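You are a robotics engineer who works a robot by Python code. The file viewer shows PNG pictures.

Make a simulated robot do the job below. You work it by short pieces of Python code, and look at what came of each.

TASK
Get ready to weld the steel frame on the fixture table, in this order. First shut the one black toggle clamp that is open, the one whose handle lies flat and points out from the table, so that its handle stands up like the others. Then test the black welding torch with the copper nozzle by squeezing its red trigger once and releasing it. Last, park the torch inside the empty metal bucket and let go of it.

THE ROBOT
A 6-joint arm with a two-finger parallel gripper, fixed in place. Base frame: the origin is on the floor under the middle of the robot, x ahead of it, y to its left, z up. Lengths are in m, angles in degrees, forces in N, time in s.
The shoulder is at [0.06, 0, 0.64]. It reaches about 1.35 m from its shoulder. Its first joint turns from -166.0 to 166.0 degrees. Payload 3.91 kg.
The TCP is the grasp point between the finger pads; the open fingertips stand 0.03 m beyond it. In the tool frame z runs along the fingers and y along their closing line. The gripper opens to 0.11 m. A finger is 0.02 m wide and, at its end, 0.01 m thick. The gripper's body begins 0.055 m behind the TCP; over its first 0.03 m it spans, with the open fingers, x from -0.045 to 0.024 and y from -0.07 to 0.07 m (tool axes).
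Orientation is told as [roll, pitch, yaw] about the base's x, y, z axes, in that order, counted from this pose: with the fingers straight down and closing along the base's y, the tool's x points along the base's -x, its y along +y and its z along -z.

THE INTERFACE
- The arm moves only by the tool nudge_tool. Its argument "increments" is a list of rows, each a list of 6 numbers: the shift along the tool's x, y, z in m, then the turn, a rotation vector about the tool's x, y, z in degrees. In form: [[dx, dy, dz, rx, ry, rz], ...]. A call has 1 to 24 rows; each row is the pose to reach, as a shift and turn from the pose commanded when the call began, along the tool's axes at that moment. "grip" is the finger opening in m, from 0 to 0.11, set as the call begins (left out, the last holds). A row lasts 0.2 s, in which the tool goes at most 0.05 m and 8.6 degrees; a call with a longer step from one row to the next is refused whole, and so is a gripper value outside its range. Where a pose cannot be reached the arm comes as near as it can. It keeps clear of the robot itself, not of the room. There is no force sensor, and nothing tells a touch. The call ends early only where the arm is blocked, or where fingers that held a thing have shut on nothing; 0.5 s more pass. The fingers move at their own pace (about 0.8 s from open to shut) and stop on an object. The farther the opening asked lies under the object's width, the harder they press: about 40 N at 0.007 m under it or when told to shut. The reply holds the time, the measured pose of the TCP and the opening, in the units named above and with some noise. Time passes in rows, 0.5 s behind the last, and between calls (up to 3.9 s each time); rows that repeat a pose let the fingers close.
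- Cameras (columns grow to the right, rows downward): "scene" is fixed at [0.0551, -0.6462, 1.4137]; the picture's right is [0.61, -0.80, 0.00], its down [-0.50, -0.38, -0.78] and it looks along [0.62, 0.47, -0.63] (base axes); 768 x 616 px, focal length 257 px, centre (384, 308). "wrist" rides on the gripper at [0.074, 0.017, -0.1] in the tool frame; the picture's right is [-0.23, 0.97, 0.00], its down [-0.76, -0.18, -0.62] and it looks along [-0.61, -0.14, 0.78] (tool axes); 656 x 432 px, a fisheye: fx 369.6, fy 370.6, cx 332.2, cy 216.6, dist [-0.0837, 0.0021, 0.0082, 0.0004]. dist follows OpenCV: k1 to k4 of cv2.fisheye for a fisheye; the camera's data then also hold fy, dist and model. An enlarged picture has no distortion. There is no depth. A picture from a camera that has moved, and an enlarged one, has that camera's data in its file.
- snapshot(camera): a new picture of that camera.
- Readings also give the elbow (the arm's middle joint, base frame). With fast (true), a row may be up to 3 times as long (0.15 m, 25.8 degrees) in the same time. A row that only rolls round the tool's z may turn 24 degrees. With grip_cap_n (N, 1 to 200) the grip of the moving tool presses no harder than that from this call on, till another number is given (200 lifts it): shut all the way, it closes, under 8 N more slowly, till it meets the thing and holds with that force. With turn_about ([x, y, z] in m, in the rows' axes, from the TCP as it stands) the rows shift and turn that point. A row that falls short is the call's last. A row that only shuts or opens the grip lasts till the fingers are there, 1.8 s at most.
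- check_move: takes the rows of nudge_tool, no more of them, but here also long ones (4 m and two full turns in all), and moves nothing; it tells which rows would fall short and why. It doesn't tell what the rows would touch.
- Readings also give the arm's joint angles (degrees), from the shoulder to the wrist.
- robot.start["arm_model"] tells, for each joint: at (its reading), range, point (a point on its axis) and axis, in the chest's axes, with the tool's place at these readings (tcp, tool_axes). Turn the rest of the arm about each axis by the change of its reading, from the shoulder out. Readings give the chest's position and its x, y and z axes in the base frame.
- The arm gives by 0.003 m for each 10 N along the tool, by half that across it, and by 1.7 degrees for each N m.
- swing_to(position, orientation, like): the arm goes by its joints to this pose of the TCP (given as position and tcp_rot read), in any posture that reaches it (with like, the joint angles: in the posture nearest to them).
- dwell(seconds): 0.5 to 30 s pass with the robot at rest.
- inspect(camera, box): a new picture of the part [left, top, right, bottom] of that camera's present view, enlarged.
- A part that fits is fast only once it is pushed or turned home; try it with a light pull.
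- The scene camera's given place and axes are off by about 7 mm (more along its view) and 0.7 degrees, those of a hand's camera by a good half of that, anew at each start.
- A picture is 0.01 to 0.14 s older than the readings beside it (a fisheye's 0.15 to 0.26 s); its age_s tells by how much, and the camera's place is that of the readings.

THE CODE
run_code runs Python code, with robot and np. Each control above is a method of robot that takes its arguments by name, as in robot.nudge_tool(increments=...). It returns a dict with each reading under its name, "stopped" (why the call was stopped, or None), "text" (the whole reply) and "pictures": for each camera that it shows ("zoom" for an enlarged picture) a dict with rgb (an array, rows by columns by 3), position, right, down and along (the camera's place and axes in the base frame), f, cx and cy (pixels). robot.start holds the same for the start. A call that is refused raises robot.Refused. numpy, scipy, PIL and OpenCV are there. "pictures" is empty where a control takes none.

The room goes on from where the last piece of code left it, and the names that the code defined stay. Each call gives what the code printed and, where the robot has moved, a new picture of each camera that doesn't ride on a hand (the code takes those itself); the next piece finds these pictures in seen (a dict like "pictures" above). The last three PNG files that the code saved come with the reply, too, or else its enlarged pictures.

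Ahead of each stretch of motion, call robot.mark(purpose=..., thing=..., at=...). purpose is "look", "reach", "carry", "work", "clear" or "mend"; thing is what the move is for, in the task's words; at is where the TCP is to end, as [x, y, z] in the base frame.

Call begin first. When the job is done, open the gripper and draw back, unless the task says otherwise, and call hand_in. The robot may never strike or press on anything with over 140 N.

Request:
begin()

```text
The code runs in /workdir/runs/start0.
time_s: 0.0
position: [0.3769, -0.4603, 1.2676]
tcp_rot: [0.0, 0.0, 0.1]
gripper_width: 0.1098
joint angles: [55.6, 1.5, 0.0, 67.1, 0.1, 111.2, -55.6]
elbow: [0.0985, -0.0501, 1.2312]
chest position: [0.061, -0.002, 0.6394]
chest axes: [[1.0, 0.0004, -0.0021], [-0.0004, 1.0, 0.0017], [0.0021, -0.0017, 1.0]]
at 0 s; pictures: scene
```

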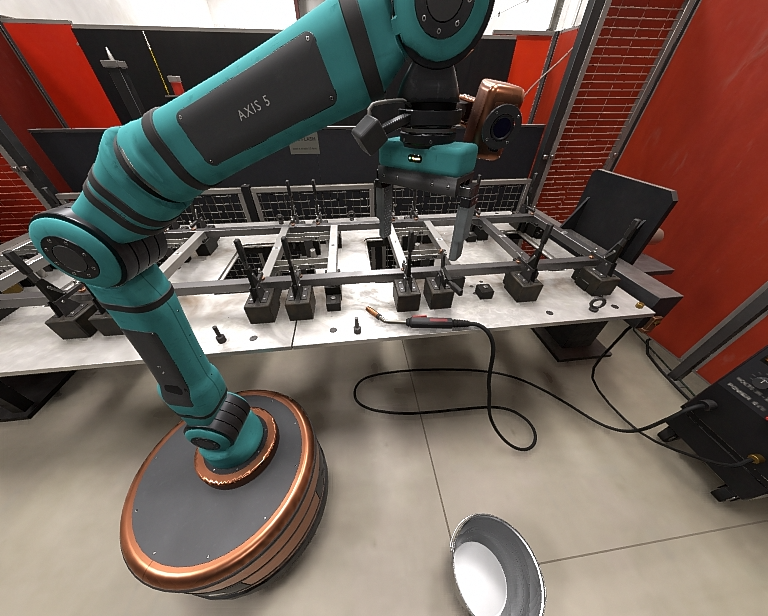

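```python
print(robot.start.keys())
print(robot.start['arm_model'])
for k,v in robot.start['pictures'].items():
    print(k,{a:b for a,b in v.items() if a!='rgb'})
r=robot.inspect(camera='scene',box=[340,220,540,380]); print(r['text'])
z1=r['pictures']['zoom']; print({a:b for a,b in z1.items() if a!='rgb'})
r=robot.snapshot(camera='wrist'); print(r['text'])
w0=r['pictures']['wrist']; print({a:b for a,b in w0.items() if a!='rgb'})
from PIL import Image
Image.fromarray(w0['rgb']).save('w0.png')
Image.fromarray(z1['rgb']).save('z1.png')
```

```text
dict_keys(['stopped', 'text', 'time_s', 'position', 'tcp_rot', 'gripper_width', 'joint angles', 'elbow', 'chest position', 'chest axes', 'pictures', 'arm_model'])
{'at': [55.64, 1.51, 0.0, 67.12, 0.09, 111.22, -55.61], 'range': [[-164.0, 164.0], [-84.0, 118.0], [0.0, 0.0], [2.0, 147.0], [-164.0, 164.0], [-115.0, 115.0], [-172.0, 172.0]], 'point': [[-0.001, 0.0008, -0.1494], [-0.0013, 0.0011, 0.0006], [0.0009, -0.0025, 0.1784], [0.0324, -0.049, 0.5922], [0.1147, -0.1695, 0.6994], [0.31, -0.4553, 0.8359], [0.3103, -0.4556, 0.7659]], 'axis': [[0.0021, -0.0017, -1.0], [0.8255, 0.5644, 0.0008], [0.0, 0.0, 0.0], [0.8255, 0.5644, 0.0008], [0.5249, -0.7681, 0.3668], [0.8252, 0.5649, 0.0022], [0.0047, -0.003, -1.0]], 'slides': [False, False, False, False, False, False, False], 'tcp': [0.3109, -0.456, 0.6309], 'tool_axes': [[-1.0, -0.0001, -0.0047], [-0.0001, 1.0, -0.003], [0.0047, -0.003, -1.0]]}
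scene {'position': array([ 0.0551, -0.6462,  1.4137]), 'right': array([ 0.6051, -0.7961,  0.    ]), 'down': array([-0.5023, -0.3818, -0.7758]), 'along': array([ 0.6177,  0.4695, -0.6309]), 'f': 257.4, 'cx': 384.0, 'cy': 308.0, 'age_s': 0.031}
wrist {'position': array([ 0.304 , -0.4434,  1.3662]), 'right': array([0.2276, 0.9738, 0.0014]), 'down': array([ 0.761 , -0.1788,  0.6235]), 'along': array([ 0.6074, -0.1409, -0.7818]), 'f': 369.6, 'cx': 332.2, 'cy': 216.6, 'fy': 370.6, 'dist': array([-0.0837,  0.0021,  0.0082,  0.0004]), 'model': 'fisheye', 'age_s': 0.178}
3.84 times; it has an f, cx and cy of its own
{'position': array([ 0.0551, -0.6462,  1.4137]), 'right': array([ 0.6051, -0.7961,  0.    ]), 'down': array([-0.5023, -0.3818, -0.7758]), 'along': array([ 0.6177,  0.4695, -0.6309]), 'f': 988.3, 'cx': 169.0, 'cy': 338.7, 'age_s': 0.031}
taken
{'position': array([ 0.304 , -0.4434,  1.3662]), 'right': array([0.2276, 0.9738, 0.0014]), 'down': array([ 0.761 , -0.1788,  0.6235]), 'along': array([ 0.6074, -0.1409, -0.7818]), 'f': 369.6, 'cx': 332.2, 'cy': 216.6, 'fy': 370.6, 'dist': array([-0.0837,  0.0021,  0.0082,  0.0004]), 'model': 'fisheye', 'age_s': 0.178}
at 0 s; pictures: w0.png, z1.png
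```

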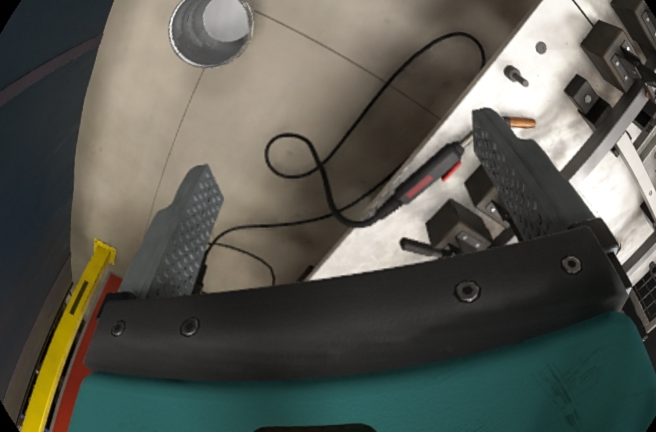

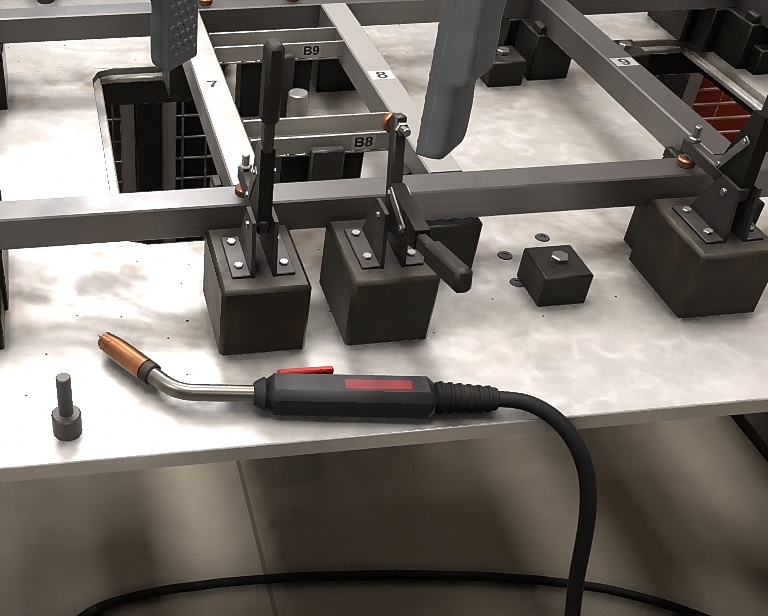

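```python
def zoom(cam,box,name):
    r=robot.inspect(camera=cam,box=box); p=r['pictures']['zoom']
    Image.fromarray(p['rgb']).save(name+'.png'); print(name,p['rgb'].shape,{a:b for a,b in p.items() if a!='rgb'})
    return p
sA=zoom('scene',[385,235,485,315],'sA')
sB=zoom('scene',[360,280,480,360],'sB')
wA=zoom('wrist',[370,100,560,280],'wA')
```

```text
sA (616, 768, 3) {'position': array([ 0.0551, -0.6462,  1.4137]), 'right': array([ 0.6051, -0.7961,  0.    ]), 'down': array([-0.5023, -0.3818, -0.7758]), 'along': array([ 0.6177,  0.4695, -0.6309]), 'f': 1976.6, 'cx': -7.7, 'cy': 561.4, 'age_s': 0.031}
sB (616, 768, 3) {'position': array([ 0.0551, -0.6462,  1.4137]), 'right': array([ 0.6051, -0.7961,  0.    ]), 'down': array([-0.5023, -0.3818, -0.7758]), 'along': array([ 0.6177,  0.4695, -0.6309]), 'f': 1647.2, 'cx': 153.6, 'cy': 231.2, 'age_s': 0.031}
wA (656, 656, 3) {'position': array([ 0.304 , -0.4434,  1.3662]), 'right': array([0.2276, 0.9738, 0.0014]), 'down': array([ 0.761 , -0.1788,  0.6235]), 'along': array([ 0.6074, -0.1409, -0.7818]), 'f': 962.2, 'cx': -99.0, 'cy': 420.0, 'age_s': 0.178}
at 0 s; pictures: sA.png, sB.png, wA.png
```

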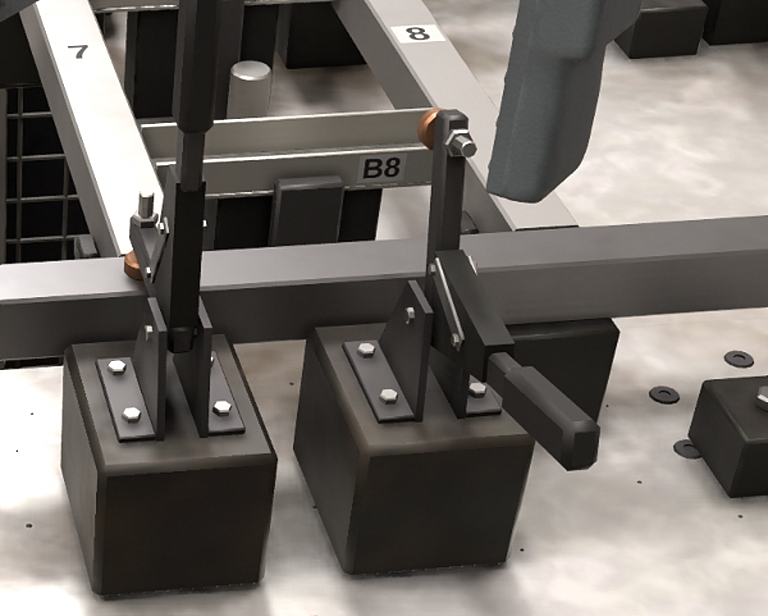

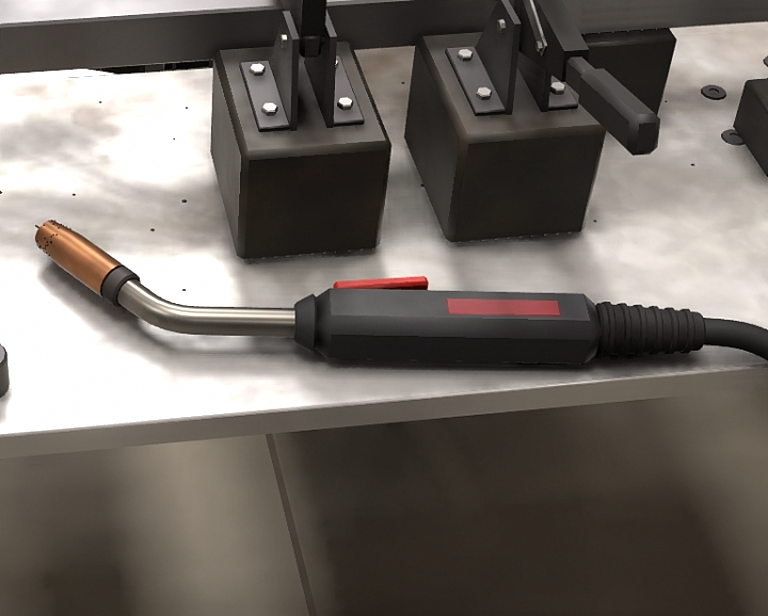

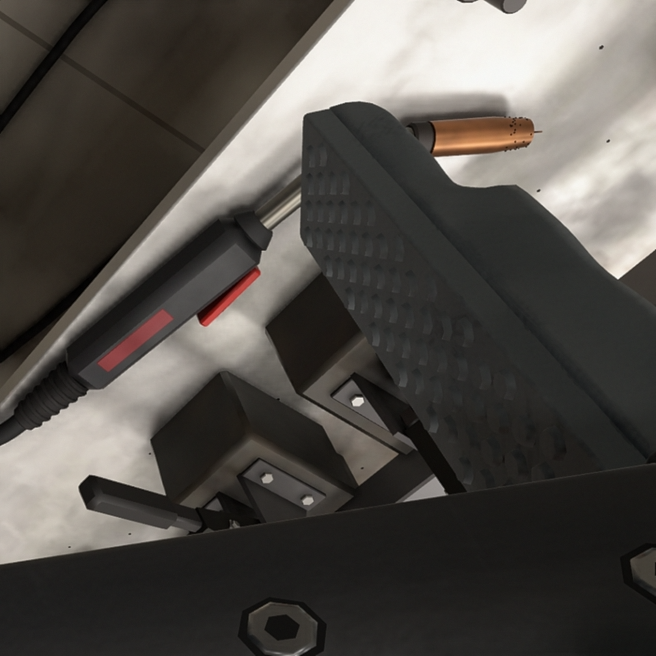

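```python
import cv2
from scipy.spatial.transform import Rotation as Rot
from scipy.optimize import least_squares
np.set_printoptions(precision=4,suppress=True)
def ray(p,u,v):
    if p.get('model')=='fisheye':
        K=np.array([[p['f'],0,p['cx']],[0,p['fy'],p['cy']],[0,0,1.]])
        x,y=cv2.fisheye.undistortPoints(np.array([[[u,v]]],float),K,np.array(p['dist'],float))[0,0]
    else:
        x=(u-p['cx'])/p['f']; y=(v-p['cy'])/p['f']
    d=x*np.array(p['right'])+y*np.array(p['down'])+np.array(p['along'])
    return np.array(p['position'],float),d/np.linalg.norm(d)
def proj(p,X):
    X=np.atleast_2d(X)-p['position']
    c=np.stack([X@p['right'],X@p['down'],X@p['along']],1)
    if p.get('model')=='fisheye':
        K=np.array([[p['f'],0,p['cx']],[0,p['fy'],p['cy']],[0,0,1.]])
        return cv2.fisheye.projectPoints(c[None],np.zeros(3),np.zeros(3),K,np.array(p['dist'],float))[0][0]
    return np.stack([c[:,0]/c[:,2]*p['f']+p['cx'],c[:,1]/c[:,2]*p['f']+p['cy']],1)
def tri(obs):
    A=np.zeros((3,3));b=np.zeros(3);rs=[ray(*o) for o in obs]
    for o,d in rs:
        M=np.eye(3)-np.outer(d,d);A+=M;b+=M@o
    X=np.linalg.solve(A,b)
    return X,[round(float(np.linalg.norm(np.cross(X-o,d))),4) for o,d in rs]
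def onz(p,u,v,z):
    o,d=ray(p,u,v);return o+d*(z-o[2])/d[2]
pairs={'tip':[(sB,37,227),(wA,541,131)],
'trigback':[(sB,426,279),(wA,204,324)],
'trigfront':[(sB,335,283),(wA,259,271)],
'lab_fl':[(sB,448,299),(wA,173,318)],
'lab_fn':[(sB,448,313),(wA,163,309)],
'lab_bl':[(sB,557,301),(wA,107,372)],
'lab_bn':[(sB,560,315),(wA,97,362)],
'bolt1':[(sA,388,396),(wA,267,478)],
'bolt2':[(sA,367,348),(wA,307,500)],
'boltN':[(sA,131,413),(wA,358,400)],
'hend':[(sA,583,446),(wA,86,492)],
'blk':[(sA,351,573),(wA,223,371)],
'blk2':[(sA,507,563),(wA,151,439)],
}
for k,o in pairs.items(): print(k,*tri(o))
sC=zoom('scene',[430,496,570,616],'sC')
wB=zoom('wrist',[150,0,270,90],'wB')
wC=zoom('wrist',[480,0,656,150],'wC')
```

```text
tip [ 0.6232 -0.1167  0.7901] [0.0076, 0.0076]
trigback [ 0.7331 -0.3215  0.7761] [0.0093, 0.0093]
trigfront [ 0.6916 -0.2844  0.7832] [0.0087, 0.0087]
lab_fl [ 0.7176 -0.3443  0.7834] [0.0091, 0.0091]
lab_fn [ 0.7085 -0.3502  0.7824] [0.0085, 0.0085]
lab_bl [ 0.7586 -0.3941  0.7787] [0.0088, 0.0088]
lab_bn [ 0.7474 -0.4009  0.7795] [0.0092, 0.0092]
bolt1 [ 0.8372 -0.2943  0.8393] [0.0095, 0.0095]
bolt2 [ 0.8614 -0.2673  0.8452] [0.0101, 0.0101]
boltN [ 0.7217 -0.2372  0.8781] [0.0125, 0.0125]
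hend [ 0.7429 -0.4285  0.9197] [0.0082, 0.0082]
blk [ 0.7986 -0.3043  0.7533] [0.0105, 0.0105]
blk2 [ 0.8655 -0.3626  0.7438] [0.0107, 0.0107]
sC (616, 768, 3) {'position': array([ 0.0551, -0.6462,  1.4137]), 'right': array([ 0.6051, -0.7961,  0.    ]), 'down': array([-0.5023, -0.3818, -0.7758]), 'along': array([ 0.6177,  0.4695, -0.6309]), 'f': 1321.2, 'cx': -211.5, 'cy': -965.1, 'age_s': 0.031}
wB (656, 656, 3) {'position': array([ 0.304 , -0.4434,  1.3662]), 'right': array([0.2276, 0.9738, 0.0014]), 'down': array([ 0.761 , -0.1788,  0.6235]), 'along': array([ 0.6074, -0.1409, -0.7818]), 'f': 1332.4, 'cx': 894.5, 'cy': 1100.8, 'age_s': 0.178}
wC (656, 656, 3) {'position': array([ 0.304 , -0.4434,  1.3662]), 'right': array([0.2276, 0.9738, 0.0014]), 'down': array([ 0.761 , -0.1788,  0.6235]), 'along': array([ 0.6074, -0.1409, -0.7818]), 'f': 336.6, 'cx': -66.0, 'cy': 721.7, 'age_s': 0.178}
at 0 s; pictures: sC.png, wB.png, wC.png
```

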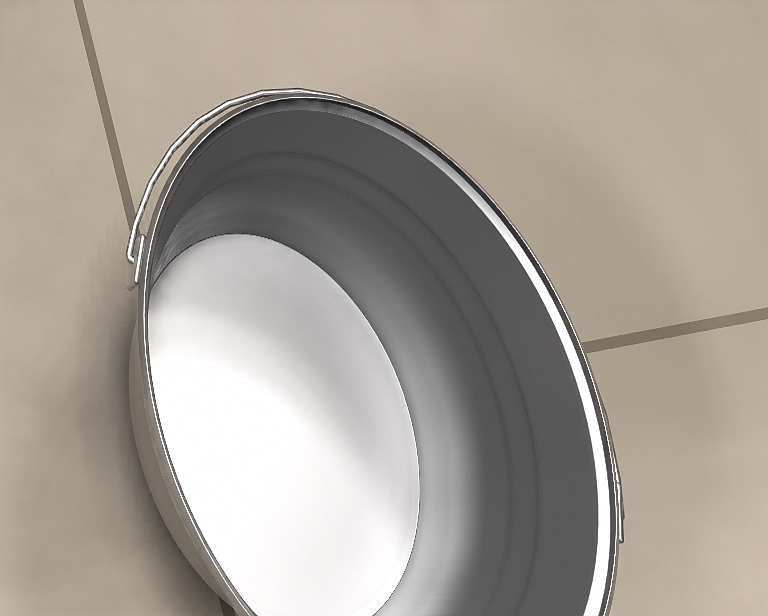

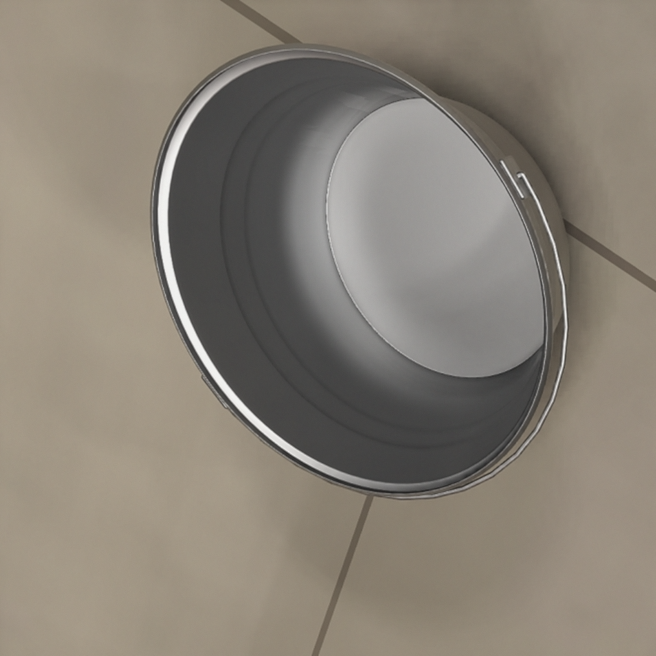

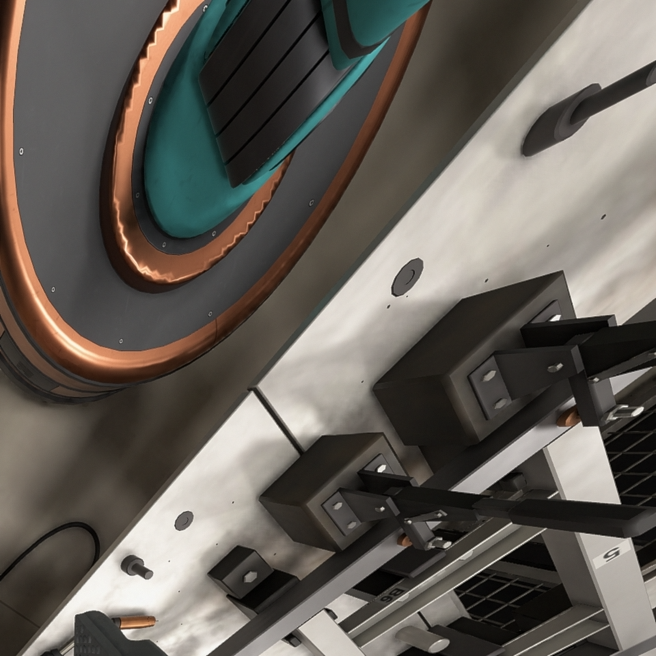

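```python
sD=zoom('scene',[418,240,478,305],'sD')
sE=zoom('scene',[490,215,590,310],'sE')
sF=zoom('scene',[220,225,370,350],'sF')
```

```text
sD (616, 768, 3) {'position': array([ 0.0551, -0.6462,  1.4137]), 'right': array([ 0.6051, -0.7961,  0.    ]), 'down': array([-0.5023, -0.3818, -0.7758]), 'along': array([ 0.6177,  0.4695, -0.6309]), 'f': 2439.1, 'cx': -222.5, 'cy': 644.4, 'age_s': 0.031}
sE (616, 768, 3) {'position': array([ 0.0551, -0.6462,  1.4137]), 'right': array([ 0.6051, -0.7961,  0.    ]), 'down': array([-0.5023, -0.3818, -0.7758]), 'along': array([ 0.6177,  0.4695, -0.6309]), 'f': 1668.8, 'cx': -627.5, 'cy': 603.0, 'age_s': 0.031}
sF (616, 768, 3) {'position': array([ 0.0551, -0.6462,  1.4137]), 'right': array([ 0.6051, -0.7961,  0.    ]), 'down': array([-0.5023, -0.3818, -0.7758]), 'along': array([ 0.6177,  0.4695, -0.6309]), 'f': 1268.3, 'cx': 822.6, 'cy': 409.0, 'age_s': 0.031}
at 0 s; pictures: sD.png, sE.png, sF.png
```

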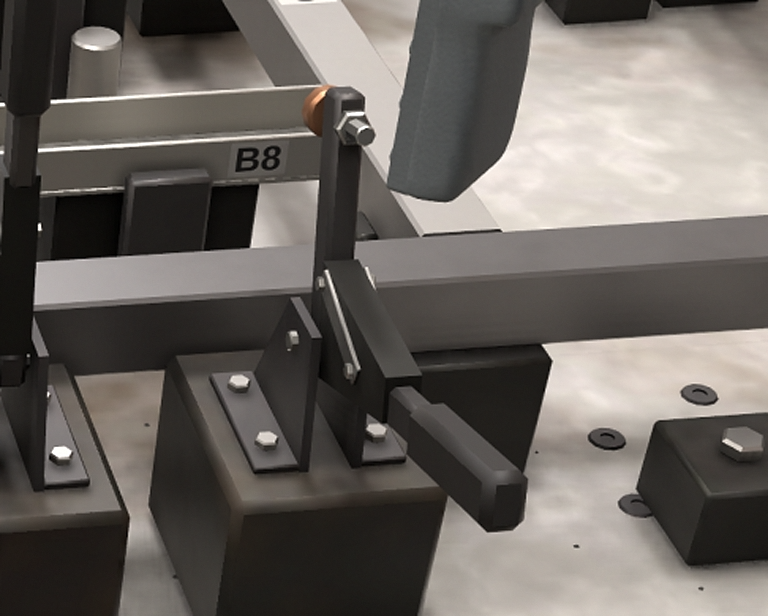

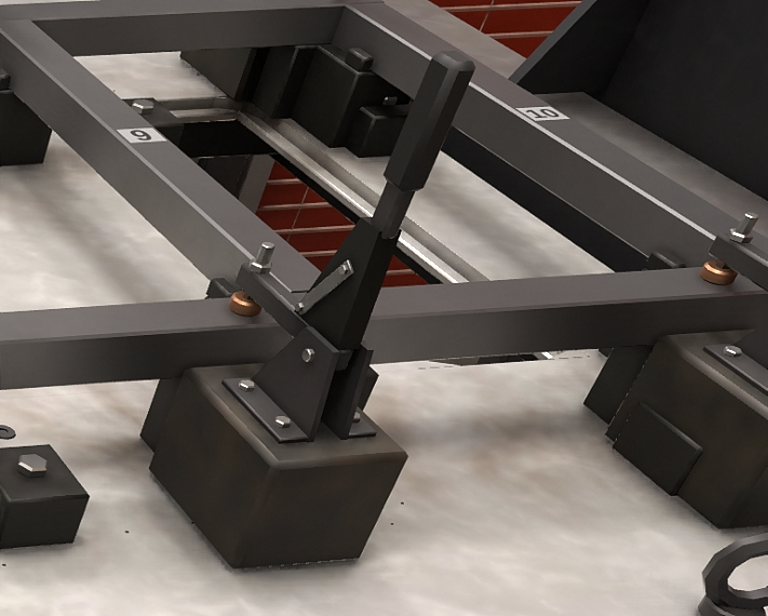

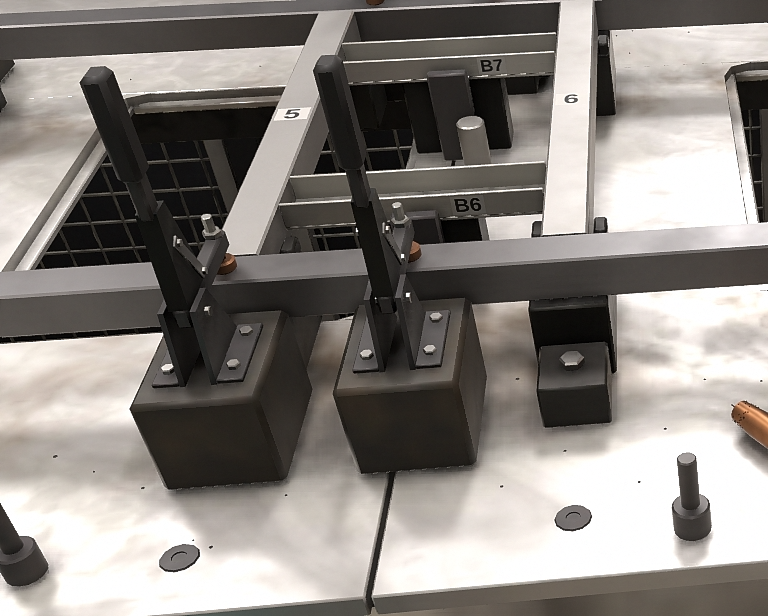

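```python
sG=zoom('scene',[340,320,560,480],'sG')
wD=zoom('wrist',[240,20,500,250],'wD')
wE=zoom('wrist',[480,20,620,140],'wE')
```

```text
sG (616, 768, 3) {'position': array([ 0.0551, -0.6462,  1.4137]), 'right': array([ 0.6051, -0.7961,  0.    ]), 'down': array([-0.5023, -0.3818, -0.7758]), 'along': array([ 0.6177,  0.4695, -0.6309]), 'f': 898.5, 'cx': 153.6, 'cy': -13.2, 'age_s': 0.031}
wD (656, 656, 3) {'position': array([ 0.304 , -0.4434,  1.3662]), 'right': array([0.2276, 0.9738, 0.0014]), 'down': array([ 0.761 , -0.1788,  0.6235]), 'along': array([ 0.6074, -0.1409, -0.7818]), 'f': 749.5, 'cx': 220.2, 'cy': 545.1, 'age_s': 0.178}
wE (656, 656, 3) {'position': array([ 0.304 , -0.4434,  1.3662]), 'right': array([0.2276, 0.9738, 0.0014]), 'down': array([ 0.761 , -0.1788,  0.6235]), 'along': array([ 0.6074, -0.1409, -0.7818]), 'f': 726.2, 'cx': -318.1, 'cy': 741.8, 'age_s': 0.178}
at 0 s; pictures: sG.png, wD.png, wE.png
```

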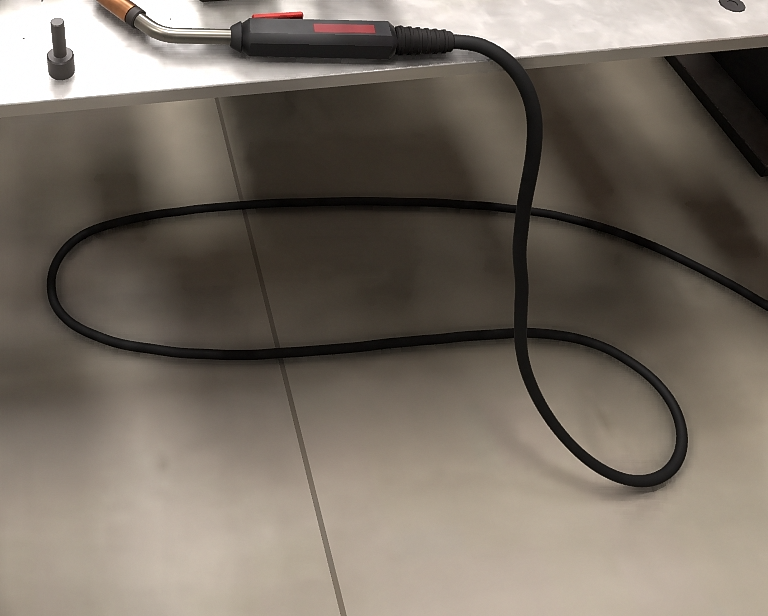

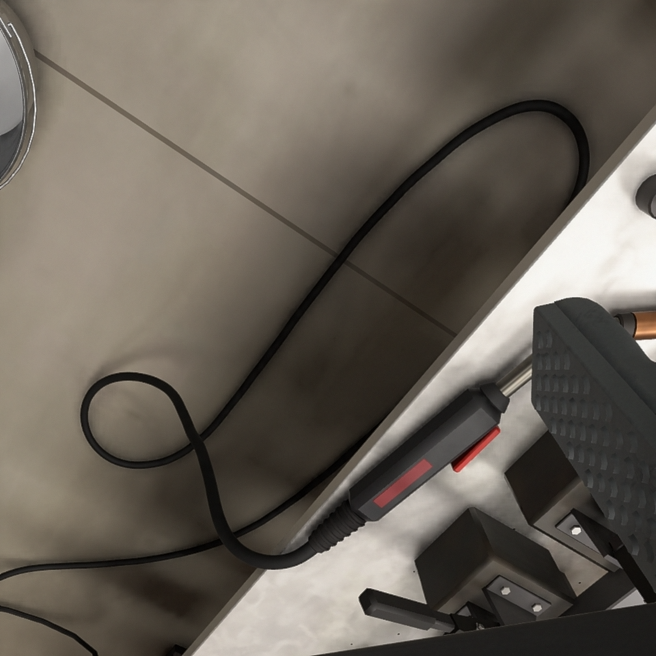

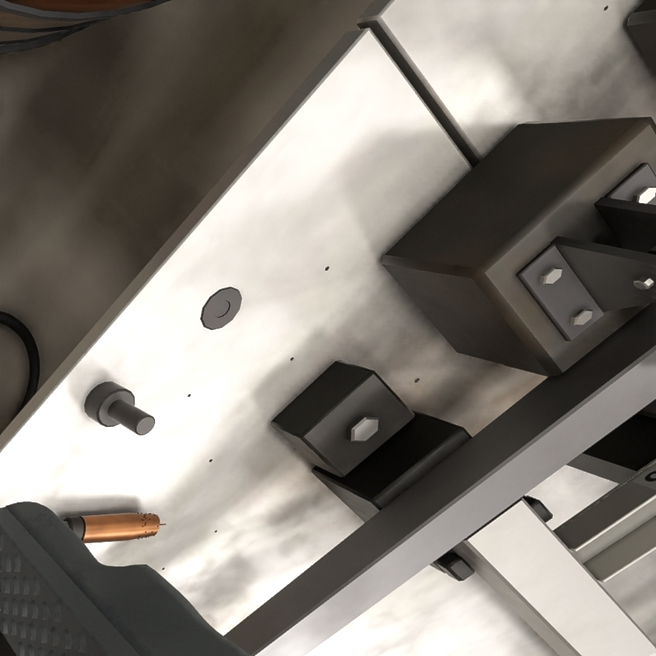

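```python
for p in (sA,sB,sC,sD,sE,sF,sG,z1): p['cam']='s'
for p in (w0,wA,wB,wC,wD,wE): p['cam']='w'
def corr(p,c):
    q=dict(p); k=c[:6] if p['cam']=='s' else c[6:12]
    R=np.stack([p['right'],p['down'],p['along']],1)
    U,_,Vt=np.linalg.svd(R);R=U@Vt
    q['position']=p['position']+R@k[:3]
    R2=R@Rot.from_rotvec(k[3:]).as_matrix()
    q['right'],q['down'],q['along']=R2.T
    return q
OBS=dict(pairs); del OBS['hend']
OBS.update({'T_w1':[(sF,573,517),(wE,222,308),(wC,184,520)],
'T_a':[(sF,501,486),(wE,327,268)],'T_b':[(sF,565,450),(wE,292,359)],'T_c':[(sF,639,482),(wE,189,395)],
'T_d':[(sF,665,428),(wE,211,460)],'T_e':[(sF,517,378),(wE,417,380)],'T_f':[(sF,705,392),(wE,216,531)],
'T_w2':[(sF,179,557),(wC,407,276)],'pin':[(sF,686,458),(wE,146,424)],'hex':[(sF,571,357),(wE,365,428)],
'B61':[(sF,430,348),(wE,553,275)],'B62':[(sF,435,315),(wE,584,316)],'B63':[(sF,365,353),(wE,648,195)],
'B51':[(sF,233,363),(wC,489,376)],'B52':[(sF,246,329),(wC,504,403)],'l5':[(sF,291,114),(wC,611,555)],
'F_c':[(sG,280,353),(wD,342,259)]})
for k,o in OBS.items(): print(k,*tri(o))
for k,o in {'N1':[(sA,222,407),(wA,358,400)],'b1':[(sA,477,389),(wA,267,478)]}.items(): print(k,*tri(o))
```

```text
tip [ 0.6232 -0.1167  0.7901] [0.0076, 0.0076]
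trigback [ 0.7331 -0.3215  0.7761] [0.0093, 0.0093]
trigfront [ 0.6916 -0.2844  0.7832] [0.0087, 0.0087]
lab_fl [ 0.7176 -0.3443  0.7834] [0.0091, 0.0091]
lab_fn [ 0.7085 -0.3502  0.7824] [0.0085, 0.0085]
lab_bl [ 0.7586 -0.3941  0.7787] [0.0088, 0.0088]
lab_bn [ 0.7474 -0.4009  0.7795] [0.0092, 0.0092]
bolt1 [ 0.8372 -0.2943  0.8393] [0.0095, 0.0095]
bolt2 [ 0.8614 -0.2673  0.8452] [0.0101, 0.0101]
boltN [ 0.7217 -0.2372  0.8781] [0.0125, 0.0125]
blk [ 0.7986 -0.3043  0.7533] [0.0105, 0.0105]
blk2 [ 0.8655 -0.3626  0.7438] [0.0107, 0.0107]
T_w1 [ 0.4704 -0.0937  0.7749] [0.0079, 0.004, 0.004]
T_a [ 0.4615 -0.0312  0.7766] [0.0051, 0.0051]
T_b [ 0.5167 -0.0409  0.7789] [0.0058, 0.0058]
T_c [ 0.5287 -0.1055  0.7722] [0.0063, 0.0063]
T_d [ 0.5815 -0.0833  0.7787] [0.0067, 0.0067]
T_e [0.5478 0.0438 0.7901] [0.0053, 0.0053]
T_f [ 0.6668 -0.0447  0.7426] [0.0084, 0.0084]
T_w2 [0.2761 0.0875 0.7794] [0.0035, 0.0035]
pin [ 0.5181 -0.1679  0.8365] [0.0064, 0.0064]
hex [ 0.5555 -0.0175  0.8341] [0.0056, 0.0056]
B61 [0.4681 0.0272 0.8742] [0.0043, 0.0043]
B62 [0.4939 0.0512 0.8785] [0.004, 0.004]
B63 [0.4386 0.0628 0.871 ] [0.0037, 0.0037]
B51 [0.3751 0.1283 0.8701] [0.003, 0.003]
B52 [0.4027 0.1537 0.8739] [0.0039, 0.0039]
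l5 [0.5906 0.3485 0.9128] [0.0014, 0.0014]
F_c [ 0.7772 -0.3407  0.0254] [0.0124, 0.0124]
N1 [ 0.7661 -0.2382  0.8499] [0.0092, 0.0092]
b1 [ 0.8389 -0.3163  0.8509] [0.0314, 0.0314]
at 0 s; pictures: none, as the robot has not moved
```

```python
OBS['boltN']=[(sA,222,407),(wA,358,400)]; OBS.pop('T_f')
FL=[[(sG,217,100),(sG,343,612),(wD,37,52),(wD,453,333),(sC,78,0),(sC,128,220),(wB,228,0),(wB,655,283)],
    [(sC,587,347),(sC,767,313),(wB,370,498),(wB,317,655)]]
BOLTS=['bolt1','bolt2','boltN','B61','B62','B63','B51','B52']
def BA(OBS,verbose=True):
    keys=list(OBS); X0=np.array([tri(OBS[k])[0] for k in keys])
    def res(x,detail=False):
        c=x[:12];zt,zb=x[12:14];X=x[14:].reshape(-1,3);r=[];D={}
        r+=list(c[:3]/[.004,.004,.007])+list(c[3:6]/np.radians(.45))+list(c[6:9]/[.0025,.0025,.004])+list(c[9:12]/np.radians(.28))
        cache={}
        def cc(p):
            if id(p) not in cache: cache[id(p)]=corr(p,c)
            return cache[id(p)]
        for k,P in zip(keys,X):
            D[k]=[]
            for p,u,v in OBS[k]:
                e=proj(cc(p),P)[0]-[u,v]; s=np.hypot(1.2,p['f']*0.001)*(2.5 if k[:3] in('blk','tri') else 1)
                r+=list(e/s);D[k].append(np.round(e,1).tolist())
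            if k.startswith('T_'): r.append((P[2]-zt)/.001)
            if k in BOLTS: r.append((P[2]-zb)/.001)
            if k.startswith('F_'): r.append((P[2]-.008)/.005)
        for L in FL:
            Q=np.array([onz(cc(p),u,v,0)[:2] for p,u,v in L]);Q=Q-Q.mean(0)
            d=Q[1]-Q[0]; _,_,Vt=np.linalg.svd(Q); t=Vt[0]*np.sign(Vt[0]@d)
            r+=list(Q@[-t[1],t[0]]/.003)
        return D if detail else np.array(r)
    s=least_squares(res,np.r_[np.zeros(12),.77,.87,X0.ravel()],loss='soft_l1',x_scale=.01)
    x=s.x;cov=np.linalg.pinv(s.jac.T@s.jac);sd=np.sqrt(np.diag(cov))
    print('cost',s.cost,'scene',x[:3],np.degrees(x[3:6]),'wrist',x[6:9],np.degrees(x[9:12]),'zt,zb',x[12:14],sd[12:14])
    D=res(x,True);P=dict(zip(keys,x[14:].reshape(-1,3)))
    if verbose:
        for i,k in enumerate(keys): print(k,P[k],sd[14+3*i:17+3*i],D[k])
    return x[:12],P
C,P=BA(OBS)
def T(obs): return tri([(corr(p,C),u,v) for p,u,v in obs])
print(T(pairs['hend']))
```

```text
cost 6.4712194450639435 scene [-0.0015 -0.0004  0.0085] [-0.2852 -0.6523 -0.2111] wrist [-0.0009  0.0003 -0.0009] [-0.2202 -0.1012  0.0834] zt,zb [0.7483 0.839 ] [0.0075 0.0069]
tip [ 0.6384 -0.095   0.7618] [0.0069 0.007  0.0089] [[-0.5, -0.0], [-0.2, 0.2]]
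trigback [ 0.7336 -0.316   0.7706] [0.0125 0.0066 0.0142] [[-0.5, 0.1], [-0.2, 0.3]]
trigfront [ 0.6953 -0.2771  0.7734] [0.0115 0.007  0.014 ] [[-0.3, 0.1], [-0.1, 0.2]]
lab_fl [ 0.7167 -0.3395  0.7797] [0.0074 0.0049 0.0083] [[-0.4, 0.1], [-0.2, 0.2]]
lab_fn [ 0.707  -0.3457  0.7795] [0.0073 0.0048 0.0083] [[0.5, -0.2], [0.2, -0.3]]
lab_bl [ 0.7526 -0.3904  0.7807] [0.0078 0.0047 0.0083] [[0.7, -0.3], [0.3, -0.5]]
lab_bn [ 0.7419 -0.3971  0.7811] [0.0076 0.0047 0.0082] [[-0.3, 0.1], [-0.1, 0.2]]
bolt1 [ 0.8323 -0.2903  0.8389] [0.0081 0.005  0.0069] [[0.4, -1.1], [-0.1, -0.6]]
bolt2 [ 0.8629 -0.2607  0.839 ] [0.0085 0.0052 0.0069] [[0.1, 0.4], [0.2, 0.1]]
boltN [ 0.7724 -0.2292  0.8389] [0.0073 0.0052 0.0069] [[-0.3, -0.5], [-0.2, -0.1]]
blk [ 0.7999 -0.2981  0.7469] [0.0148 0.0073 0.0155] [[-1.4, 0.4], [-0.5, 0.8]]
blk2 [ 0.8591 -0.3585  0.7454] [0.0161 0.0066 0.0154] [[-0.8, 0.4], [-0.3, 0.6]]
T_w1 [ 0.4792 -0.0752  0.7483] [0.0052 0.0063 0.0076] [[-0.3, -0.1], [-0.3, -0.2], [0.2, 0.5]]
T_a [ 0.4697 -0.0071  0.7482] [0.0053 0.007  0.0076] [[0.7, -0.2], [0.1, -0.3]]
T_b [ 0.5284 -0.015   0.7483] [0.0056 0.0069 0.0076] [[0.3, -0.2], [0.0, -0.2]]
T_c [ 0.5376 -0.0871  0.7482] [0.0056 0.0062 0.0076] [[0.2, -0.6], [-0.1, -0.3]]
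T_d [ 0.596  -0.0593  0.7483] [0.006  0.0066 0.0076] [[0.2, 0.1], [0.1, -0.0]]
T_e [0.5672 0.0845 0.7483] [0.0061 0.0081 0.0076] [[0.7, 0.5], [0.3, -0.0]]
T_w2 [0.2765 0.1189 0.7484] [0.0055 0.0086 0.0076] [[-0.5, 0.7], [0.2, 0.5]]
pin [ 0.5259 -0.1526  0.816 ] [0.0056 0.0062 0.0082] [[-0.6, -0.1], [-0.2, 0.2]]
hex [0.5735 0.0164 0.7986] [0.0065 0.0087 0.0091] [[0.4, 0.1], [0.1, -0.1]]
B61 [0.4816 0.0654 0.8391] [0.0052 0.0078 0.0069] [[-0.5, 0.5], [0.0, 0.3]]
B62 [0.5114 0.0958 0.8391] [0.0054 0.0082 0.0069] [[0.2, 1.2], [0.3, 0.3]]
B63 [0.449  0.0995 0.8389] [0.0051 0.0082 0.0069] [[0.4, -0.2], [0.0, -0.2]]
B51 [0.3813 0.1673 0.839 ] [0.0052 0.0093 0.0069] [[0.2, -0.3], [-0.0, -0.2]]
B52 [0.4115 0.2001 0.839 ] [0.0054 0.0097 0.0069] [[-1.8, -1.0], [-0.7, 0.0]]
l5 [0.6343 0.4595 0.8512] [0.0107 0.0236 0.0131] [[1.3, 1.4], [0.7, 0.2]]
F_c [ 0.7812 -0.3337  0.0077] [0.0093 0.0078 0.0049] [[-0.5, -0.2], [-0.5, 0.2]]
(array([ 0.7319, -0.4256,  0.9253]), [0.0004, 0.0004])
at 0 s; pictures: none, as the robot has not moved
```

```python
def Z(p,u,v,z): return onz(corr(p,C),u,v,z)
def PL(p,u,v,P0,nn):
    o,d=ray(corr(p,C),u,v);return o+d*((P0-o)@nn)/(d@nn)
t=P['boltN']-P['B51'];t[2]=0;t/=np.linalg.norm(t);n=np.array([-t[1],t[0],0]);ez=np.array([0,0,1.])
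print(t,n,np.degrees(np.arctan2(n[1],n[0])))
bR=Z(sA,477,389,.839);bL=P['bolt1'];M=(bR+bL)/2;print(bR,bL,M,(bR-bL)@t)
def loc(X,M=M): return np.array([(X-M)@t,(X-M)@n,X[2]])
print('hend',loc(T(pairs['hend'])[0]))
print('pivot bolt',loc(PL(sD,291,340,M-.017*t,t)),loc(PL(sD,291,340,M-.015*t,t)))
print('hend mid',loc(PL(sD,507,503,M,t)))
# closed clamp 6
M6=(P['B61']+P['B63'])/2
print('pivot6',loc(T([(sF,408,297),(wE,644,283)])[0],M6),T([(sF,408,297),(wE,644,283)]))
M5=(P['B51']+Z(sF,167,368,.839))/2
print('pivot5',loc(T([(sF,208,309),(wC,555,367)])[0],M5),T([(sF,208,309),(wC,555,367)]))
print('top6',loc(T([(sF,328,61),(wC,650,520)])[0],M6),T([(sF,328,61),(wC,650,520)]))
M9=(Z(sE,283,421,.839)+Z(sE,356,416,.839))/2;print(loc(M9),(Z(sE,283,421,.839)-Z(sE,356,416,.839))@t)
M9=Z(sE,283,421,.839)+t*.0235
for nm,u,v,o in[('piv',307,355,-.016),('top',453,58,0),('gripbot',402,183,0),('link',347,268,-.013),('link2',301,307,-.013),('pad',245,303,0),('spindle',268,246,0)]:
    print(nm,loc(PL(sE,u,v,M9+o*t,t),M9))
for nm,u,v,o in[('piv',208,309,.016),('top',96,72,0),('gripbot',131,178,0)]:
    print(nm,loc(PL(sF,u,v,M5+o*t,t),M5))
print('neighbor',loc(P['boltN']-t*.0235))
# bucket
rim=[(sC,300,97),(sC,200,133),(sC,150,230),(sC,141,330),(sC,165,470),(sC,225,600),(sC,400,120),(sC,500,205),(sC,580,350),(sC,615,480),(sC,610,600),
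(wB,290,45),(wB,200,85),(wB,152,200),(wB,175,320),(wB,260,438),(wB,370,494),(wB,470,478),(wB,540,390),(wB,548,290),(wB,500,170),(wB,400,75)]
bot=[(sC,240,234),(sC,180,252),(sC,320,262),(sC,390,360),(sC,419,480),(sC,400,580),(wB,328,200),(wB,350,130),(wB,400,99),(wB,350,295),(wB,420,363),(wB,480,377),(wB,530,358)]
def circ(pts,x0):
    s=least_squares(lambda x:[np.linalg.norm(Z(p,u,v,x[2])[:2]-x[:2])-x[3] for p,u,v in pts],x0);return s.x,np.abs(s.fun).max()
print(circ(rim,[.1,-.8,.3,.15]),circ(bot,[.1,-.8,.0,.12]))
```

```text
[ 0.7023 -0.7119  0.    ] [0.7119 0.7023 0.    ] 44.6116162378554
[ 0.8641 -0.3234  0.839 ] [ 0.8323 -0.2903  0.8389] [ 0.8482 -0.3068  0.839 ] 0.04590464620679386
hend [ 0.0029 -0.1662  0.9253]
pivot bolt [-0.017   0.0051  0.8829] [-0.015   0.0105  0.8794]
hend mid [ 0.     -0.1718  0.9289]
pivot6 [0.014  0.0142 0.8766] (array([0.4852, 0.0825, 0.8766]), [0.0003, 0.0003])
pivot5 [0.0167 0.0089 0.8818] (array([0.3826, 0.1781, 0.8818]), [0.0005, 0.0005])
top6 [0.0039 0.0035 1.0679] (array([0.4706, 0.0821, 1.0679]), [0.0009, 0.0009])
[ 0.3655 -0.0001  0.839 ] -0.04771569008419224
piv [-0.016   0.0113  0.8787]
top [-0.      0.0124  1.0618]
gripbot [0.     0.0117 0.9897]
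link [-0.013   0.0113  0.9373]
link2 [-0.013   0.0356  0.8979]
pad [0.     0.1029 0.8624]
spindle [0.     0.1012 0.9046]
piv [0.016  0.0098 0.8816]
top [-0.      0.0159  1.0628]
gripbot [0.     0.0071 0.9914]
neighbor [-0.132   0.0006  0.8389]
(array([ 0.3569, -0.8542,  0.2547,  0.1382]), np.float64(0.0029396732221322053)) (array([ 0.3564, -0.851 ,  0.0063,  0.1023]), np.float64(0.002784633636307307))
at 0 s; pictures: none, as the robot has not moved
```

```python
from scipy.spatial.transform import Slerp
from PIL import ImageDraw
R0=np.diag([-1.,1,-1])
def Rof(rpy): return Rot.from_euler('xyz',rpy,degrees=True).as_matrix()@R0
def rpy(R): return Rot.from_matrix(R@R0.T).as_euler('xyz',degrees=True)
cmd={'p':np.array(robot.start['position']),'R':Rof([0,0,0.05])}
def rows_of(poses):
    return [list(map(float,np.r_[cmd['R'].T@(p-cmd['p']),np.degrees(Rot.from_matrix(cmd['R'].T@R).as_rotvec())])) for p,R in poses]
LOG=[]
def go(poses,**kw):
    r=robot.nudge_tool(increments=rows_of(poses),**kw)
    cmd['p'],cmd['R']=np.array(poses[-1][0]),np.array(poses[-1][1])
    print(r['text']); e=np.array(r['position'])-cmd['p']
    print('cmd',cmd['p'],rpy(cmd['R']),'err',e,np.degrees(Rot.from_matrix(Rof(r['tcp_rot'])@cmd['R'].T).as_rotvec()))
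    LOG.append(r);return r
def ease(s): return s*s*(3-2*s)
def curve(keys,vmax=.04,wmax=7.,N=None,start=None):
    """Bezier path from the commanded pose over control poses"""
    ks=[start or (cmd['p'],cmd['R'])]+list(keys)
    def at(s):
        k=ks
        while len(k)>1:
            k=[((1-s)*a[0]+s*b[0],a[1]@Rot.from_rotvec(s*Rot.from_matrix(a[1].T@b[1]).as_rotvec()).as_matrix()) for a,b in zip(k,k[1:])]
        return k[0]
    return timed([at(s) for s in np.linspace(0,1,101)],vmax,wmax,N)
def timed(D,vmax=.04,wmax=7.,N=None):
    c=np.r_[0,np.cumsum([max(np.linalg.norm(b[0]-a[0])/vmax,np.degrees(Rot.from_matrix(a[1].T@b[1]).magnitude())/wmax,1e-9) for a,b in zip(D,D[1:])])]
    N=N or int(np.ceil(c[-1]+2))
    v=np.minimum(1,np.minimum(np.arange(1,N+1),np.arange(N,0,-1))/3.);s=np.minimum(np.cumsum(v)/v.sum()*c[-1],c[-1])
    Ps=np.array([d[0] for d in D]);sl=Slerp(c,Rot.from_matrix([d[1] for d in D]))
    return [(np.array([np.interp(x,c,Ps[:,i]) for i in range(3)]),sl(x).as_matrix()) for x in s]
AM=robot.start['arm_model'];CP=np.array(robot.start['chest position']);CA=np.array(robot.start['chest axes']).T
def fk(q):
    R=np.eye(3);p=np.zeros(3);pts=[]
    for i in range(7):
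        a=np.array(AM['axis'][i]);o=np.array(AM['point'][i]);pts.append(CP+CA@(R@o+p))
        if np.linalg.norm(a)<.5: continue
        Ri=Rot.from_rotvec(a/np.linalg.norm(a)*np.radians(q[i]-AM['at'][i])).as_matrix()
        p=p+R@(o-Ri@o);R=R@Ri
    return CP+CA@(R@np.array(AM['tcp'])+p),CA@R@np.array(AM['tool_axes']).T,np.array(pts)
def ik(p,R,q0):
    def f(q):
        a,b,_=fk(q);return np.r_[a-p,.3*Rot.from_matrix(b@R.T).as_rotvec(),1e-6*(q-q0)]
    return least_squares(f,np.array(q0,float)).x
def trace(poses,q=None,every=3):
    q=np.array(q if q is not None else (LOG[-1] if LOG else robot.start)['joint angles'],float)
    for i,(p,R) in enumerate(poses):
        q=ik(p,R,q)
        if i%every==0 or i==len(poses)-1:
            pts=fk(q)[2];print(i,p.round(3),q.round(0),'elbow',pts[3].round(2),'wrist',pts[5].round(2))
    return q
piv=M+.010*n;piv[2]=.880
def hpose(a,r):
    a=np.radians(a);h=-np.cos(a)*n+np.sin(a)*ez;z=-h;x=-t
    return piv+r*h,np.stack([x,np.cross(z,x),z],1)
pre=hpose(15,.27)
path=curve([(hpose(15,.36)[0]+[0,0,.03],pre[1]),pre]);print(len(path))
q=trace(path);arc=[hpose(a,.155) for a in np.linspace(15,90,6)];trace(arc,q,1)
print(robot.check_move(increments=rows_of(path+arc))['text'])
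def draw(p,pts,name,col='lime'):
    im=Image.fromarray(p['rgb']);d=ImageDraw.Draw(im)
    for u,v in proj(corr(p,C),np.array(pts)): d.ellipse([u-2,v-2,u+2,v+2],fill=col)
    im.save(name+'.png')
draw(sD,[hpose(15,r)[0] for r in np.arange(0,.19,.0184)],'o')
```

```text
16
0 [ 0.383 -0.462  1.261] [ 56.   2.   0.  67.   2. 112. -54.] elbow [ 0.1  -0.06  1.23] wrist [ 0.38 -0.47  1.47]
3 [ 0.431 -0.479  1.206] [ 57.   7.   0.  69.  16. 112. -43.] elbow [ 0.12 -0.1   1.22] wrist [ 0.4  -0.53  1.4 ]
6 [ 0.487 -0.494  1.143] [ 58.  11.   0.  74.  33. 109. -33.] elbow [ 0.14 -0.13  1.21] wrist [ 0.43 -0.59  1.31]
9 [ 0.548 -0.506  1.075] [ 58.  15.  -0.  80.  49. 104. -26.] elbow [ 0.16 -0.17  1.2 ] wrist [ 0.45 -0.64  1.2 ]
12 [ 0.619 -0.506  0.999] [ 56.  19.  -0.  88.  66.  96. -23.] elbow [ 0.19 -0.2   1.19] wrist [ 0.49 -0.65  1.07]
15 [ 0.67  -0.483  0.95 ] [ 53.  21.  -0.  92.  73.  91. -24.] elbow [ 0.21 -0.21  1.18] wrist [ 0.53 -0.62  1.  ]
0 [ 0.749 -0.405  0.92 ] [ 45.  22.  -0.  95.  77.  83. -25.] elbow [ 0.24 -0.18  1.17] wrist [ 0.61 -0.54  0.97]
1 [ 0.76  -0.394  0.958] [ 42.  19.  -0.  89.  62.  78. -14.] elbow [ 0.24 -0.16  1.18] wrist [ 0.63 -0.52  1.06]
2 [ 0.777 -0.377  0.99 ] [38. 18. -0. 82. 46. 77. -2.] elbow [ 0.24 -0.14  1.19] wrist [ 0.67 -0.48  1.13]
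3 [ 0.8   -0.354  1.014] [33. 20. -0. 74. 30. 80.  9.] elbow [ 0.26 -0.13  1.18] wrist [ 0.73 -0.43  1.19]
4 [ 0.827 -0.328  1.03 ] [27. 22. -0. 66. 14. 86. 19.] elbow [ 0.3  -0.12  1.17] wrist [ 0.79 -0.37  1.23]
5 [ 0.855 -0.3    1.035] [21. 27. -0. 58.  0. 95. 25.] elbow [ 0.35 -0.11  1.15] wrist [ 0.86 -0.3   1.24]
every row is in reach
at 0 s; pictures: scene, o.png
```

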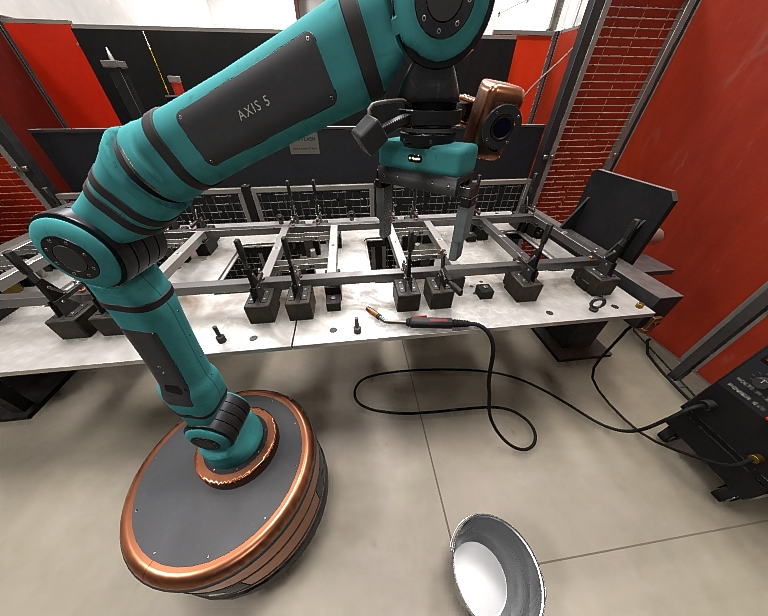

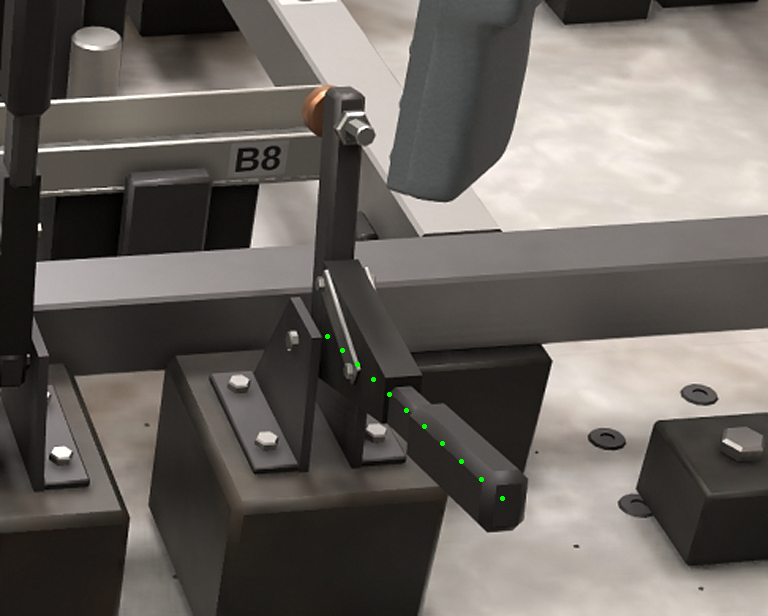

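```python
robot.mark(purpose='reach',thing='handle of the open black toggle clamp',at=hpose(15,.155)[0].tolist())
r=go(path,grip=.06)
def snap(name,cam='wrist'):
    p=robot.snapshot(camera=cam)['pictures'][cam];p['cam']=cam[0];Image.fromarray(p['rgb']).save(name+'.png');return p
def zoom(cam,box,name):
    p=robot.inspect(camera=cam,box=[int(b) for b in box])['pictures']['zoom'];p['cam']=cam[0];Image.fromarray(p['rgb']).save(name+'.png');return p
w1=snap('w1')
draw(w1,[hpose(15,r)[0] for r in np.arange(0,.19,.0184)],'o')
```

```text
time_s: 4.5
position: [0.6678, -0.4835, 0.9509]
tcp_rot: [74.8, 0.0, -45.4]
gripper_width: 0.0595
joint angles: [53.1, 20.5, 0.0, 92.4, 73.2, 90.9, -24.4]
elbow: [0.2114, -0.2012, 1.179]
joints allow a turn about the tool's z of: [190.0, -140.0]
chest position: [0.0611, -0.0021, 0.6391]
chest axes: [[1.0, 0.0001, -0.0032], [0.0, 1.0, 0.0029], [0.0032, -0.0029, 1.0]]
cmd [ 0.6697 -0.483   0.9499] [ 75.      -0.     -45.3884] err [-0.0019 -0.0005  0.001 ] [-0.1404  0.1424 -0.0116]
at 5 s; pictures: scene, w1.png, o.png
```

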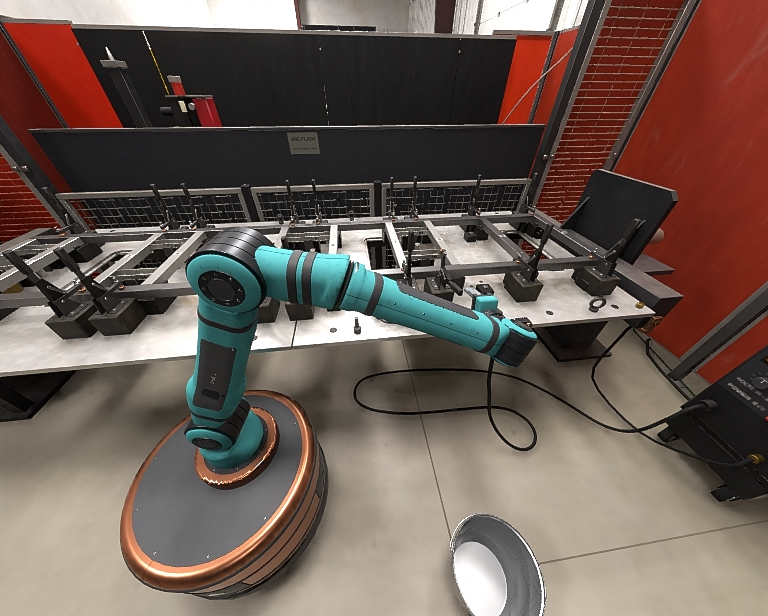

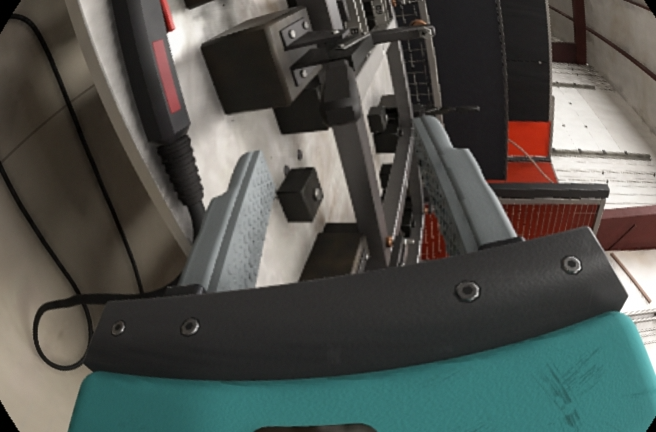

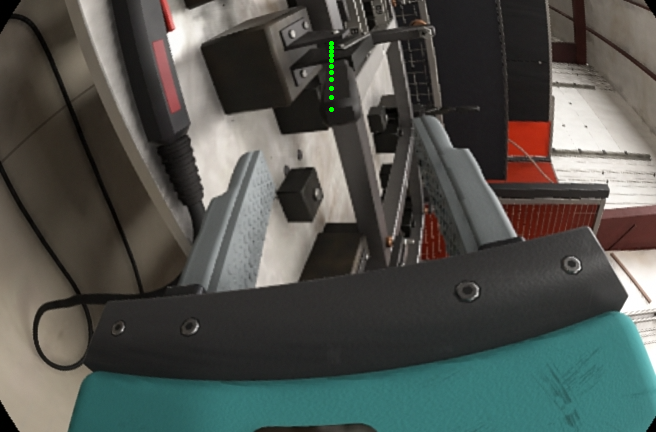

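```python
wF=zoom('wrist',[270,5,400,135],'wF')
wG=zoom('wrist',[90,0,290,200],'wG')
wH=zoom('wrist',[260,130,380,250],'wH')
def bright(p,name,g=.55):
    Image.fromarray((255*(p['rgb']/255.)**g).astype('uint8')).save(name+'.png')
bright(wF,'wF');bright(wG,'wG',.7)
```

```text
at 5 s; pictures: wH.png, wF.png, wG.png
```

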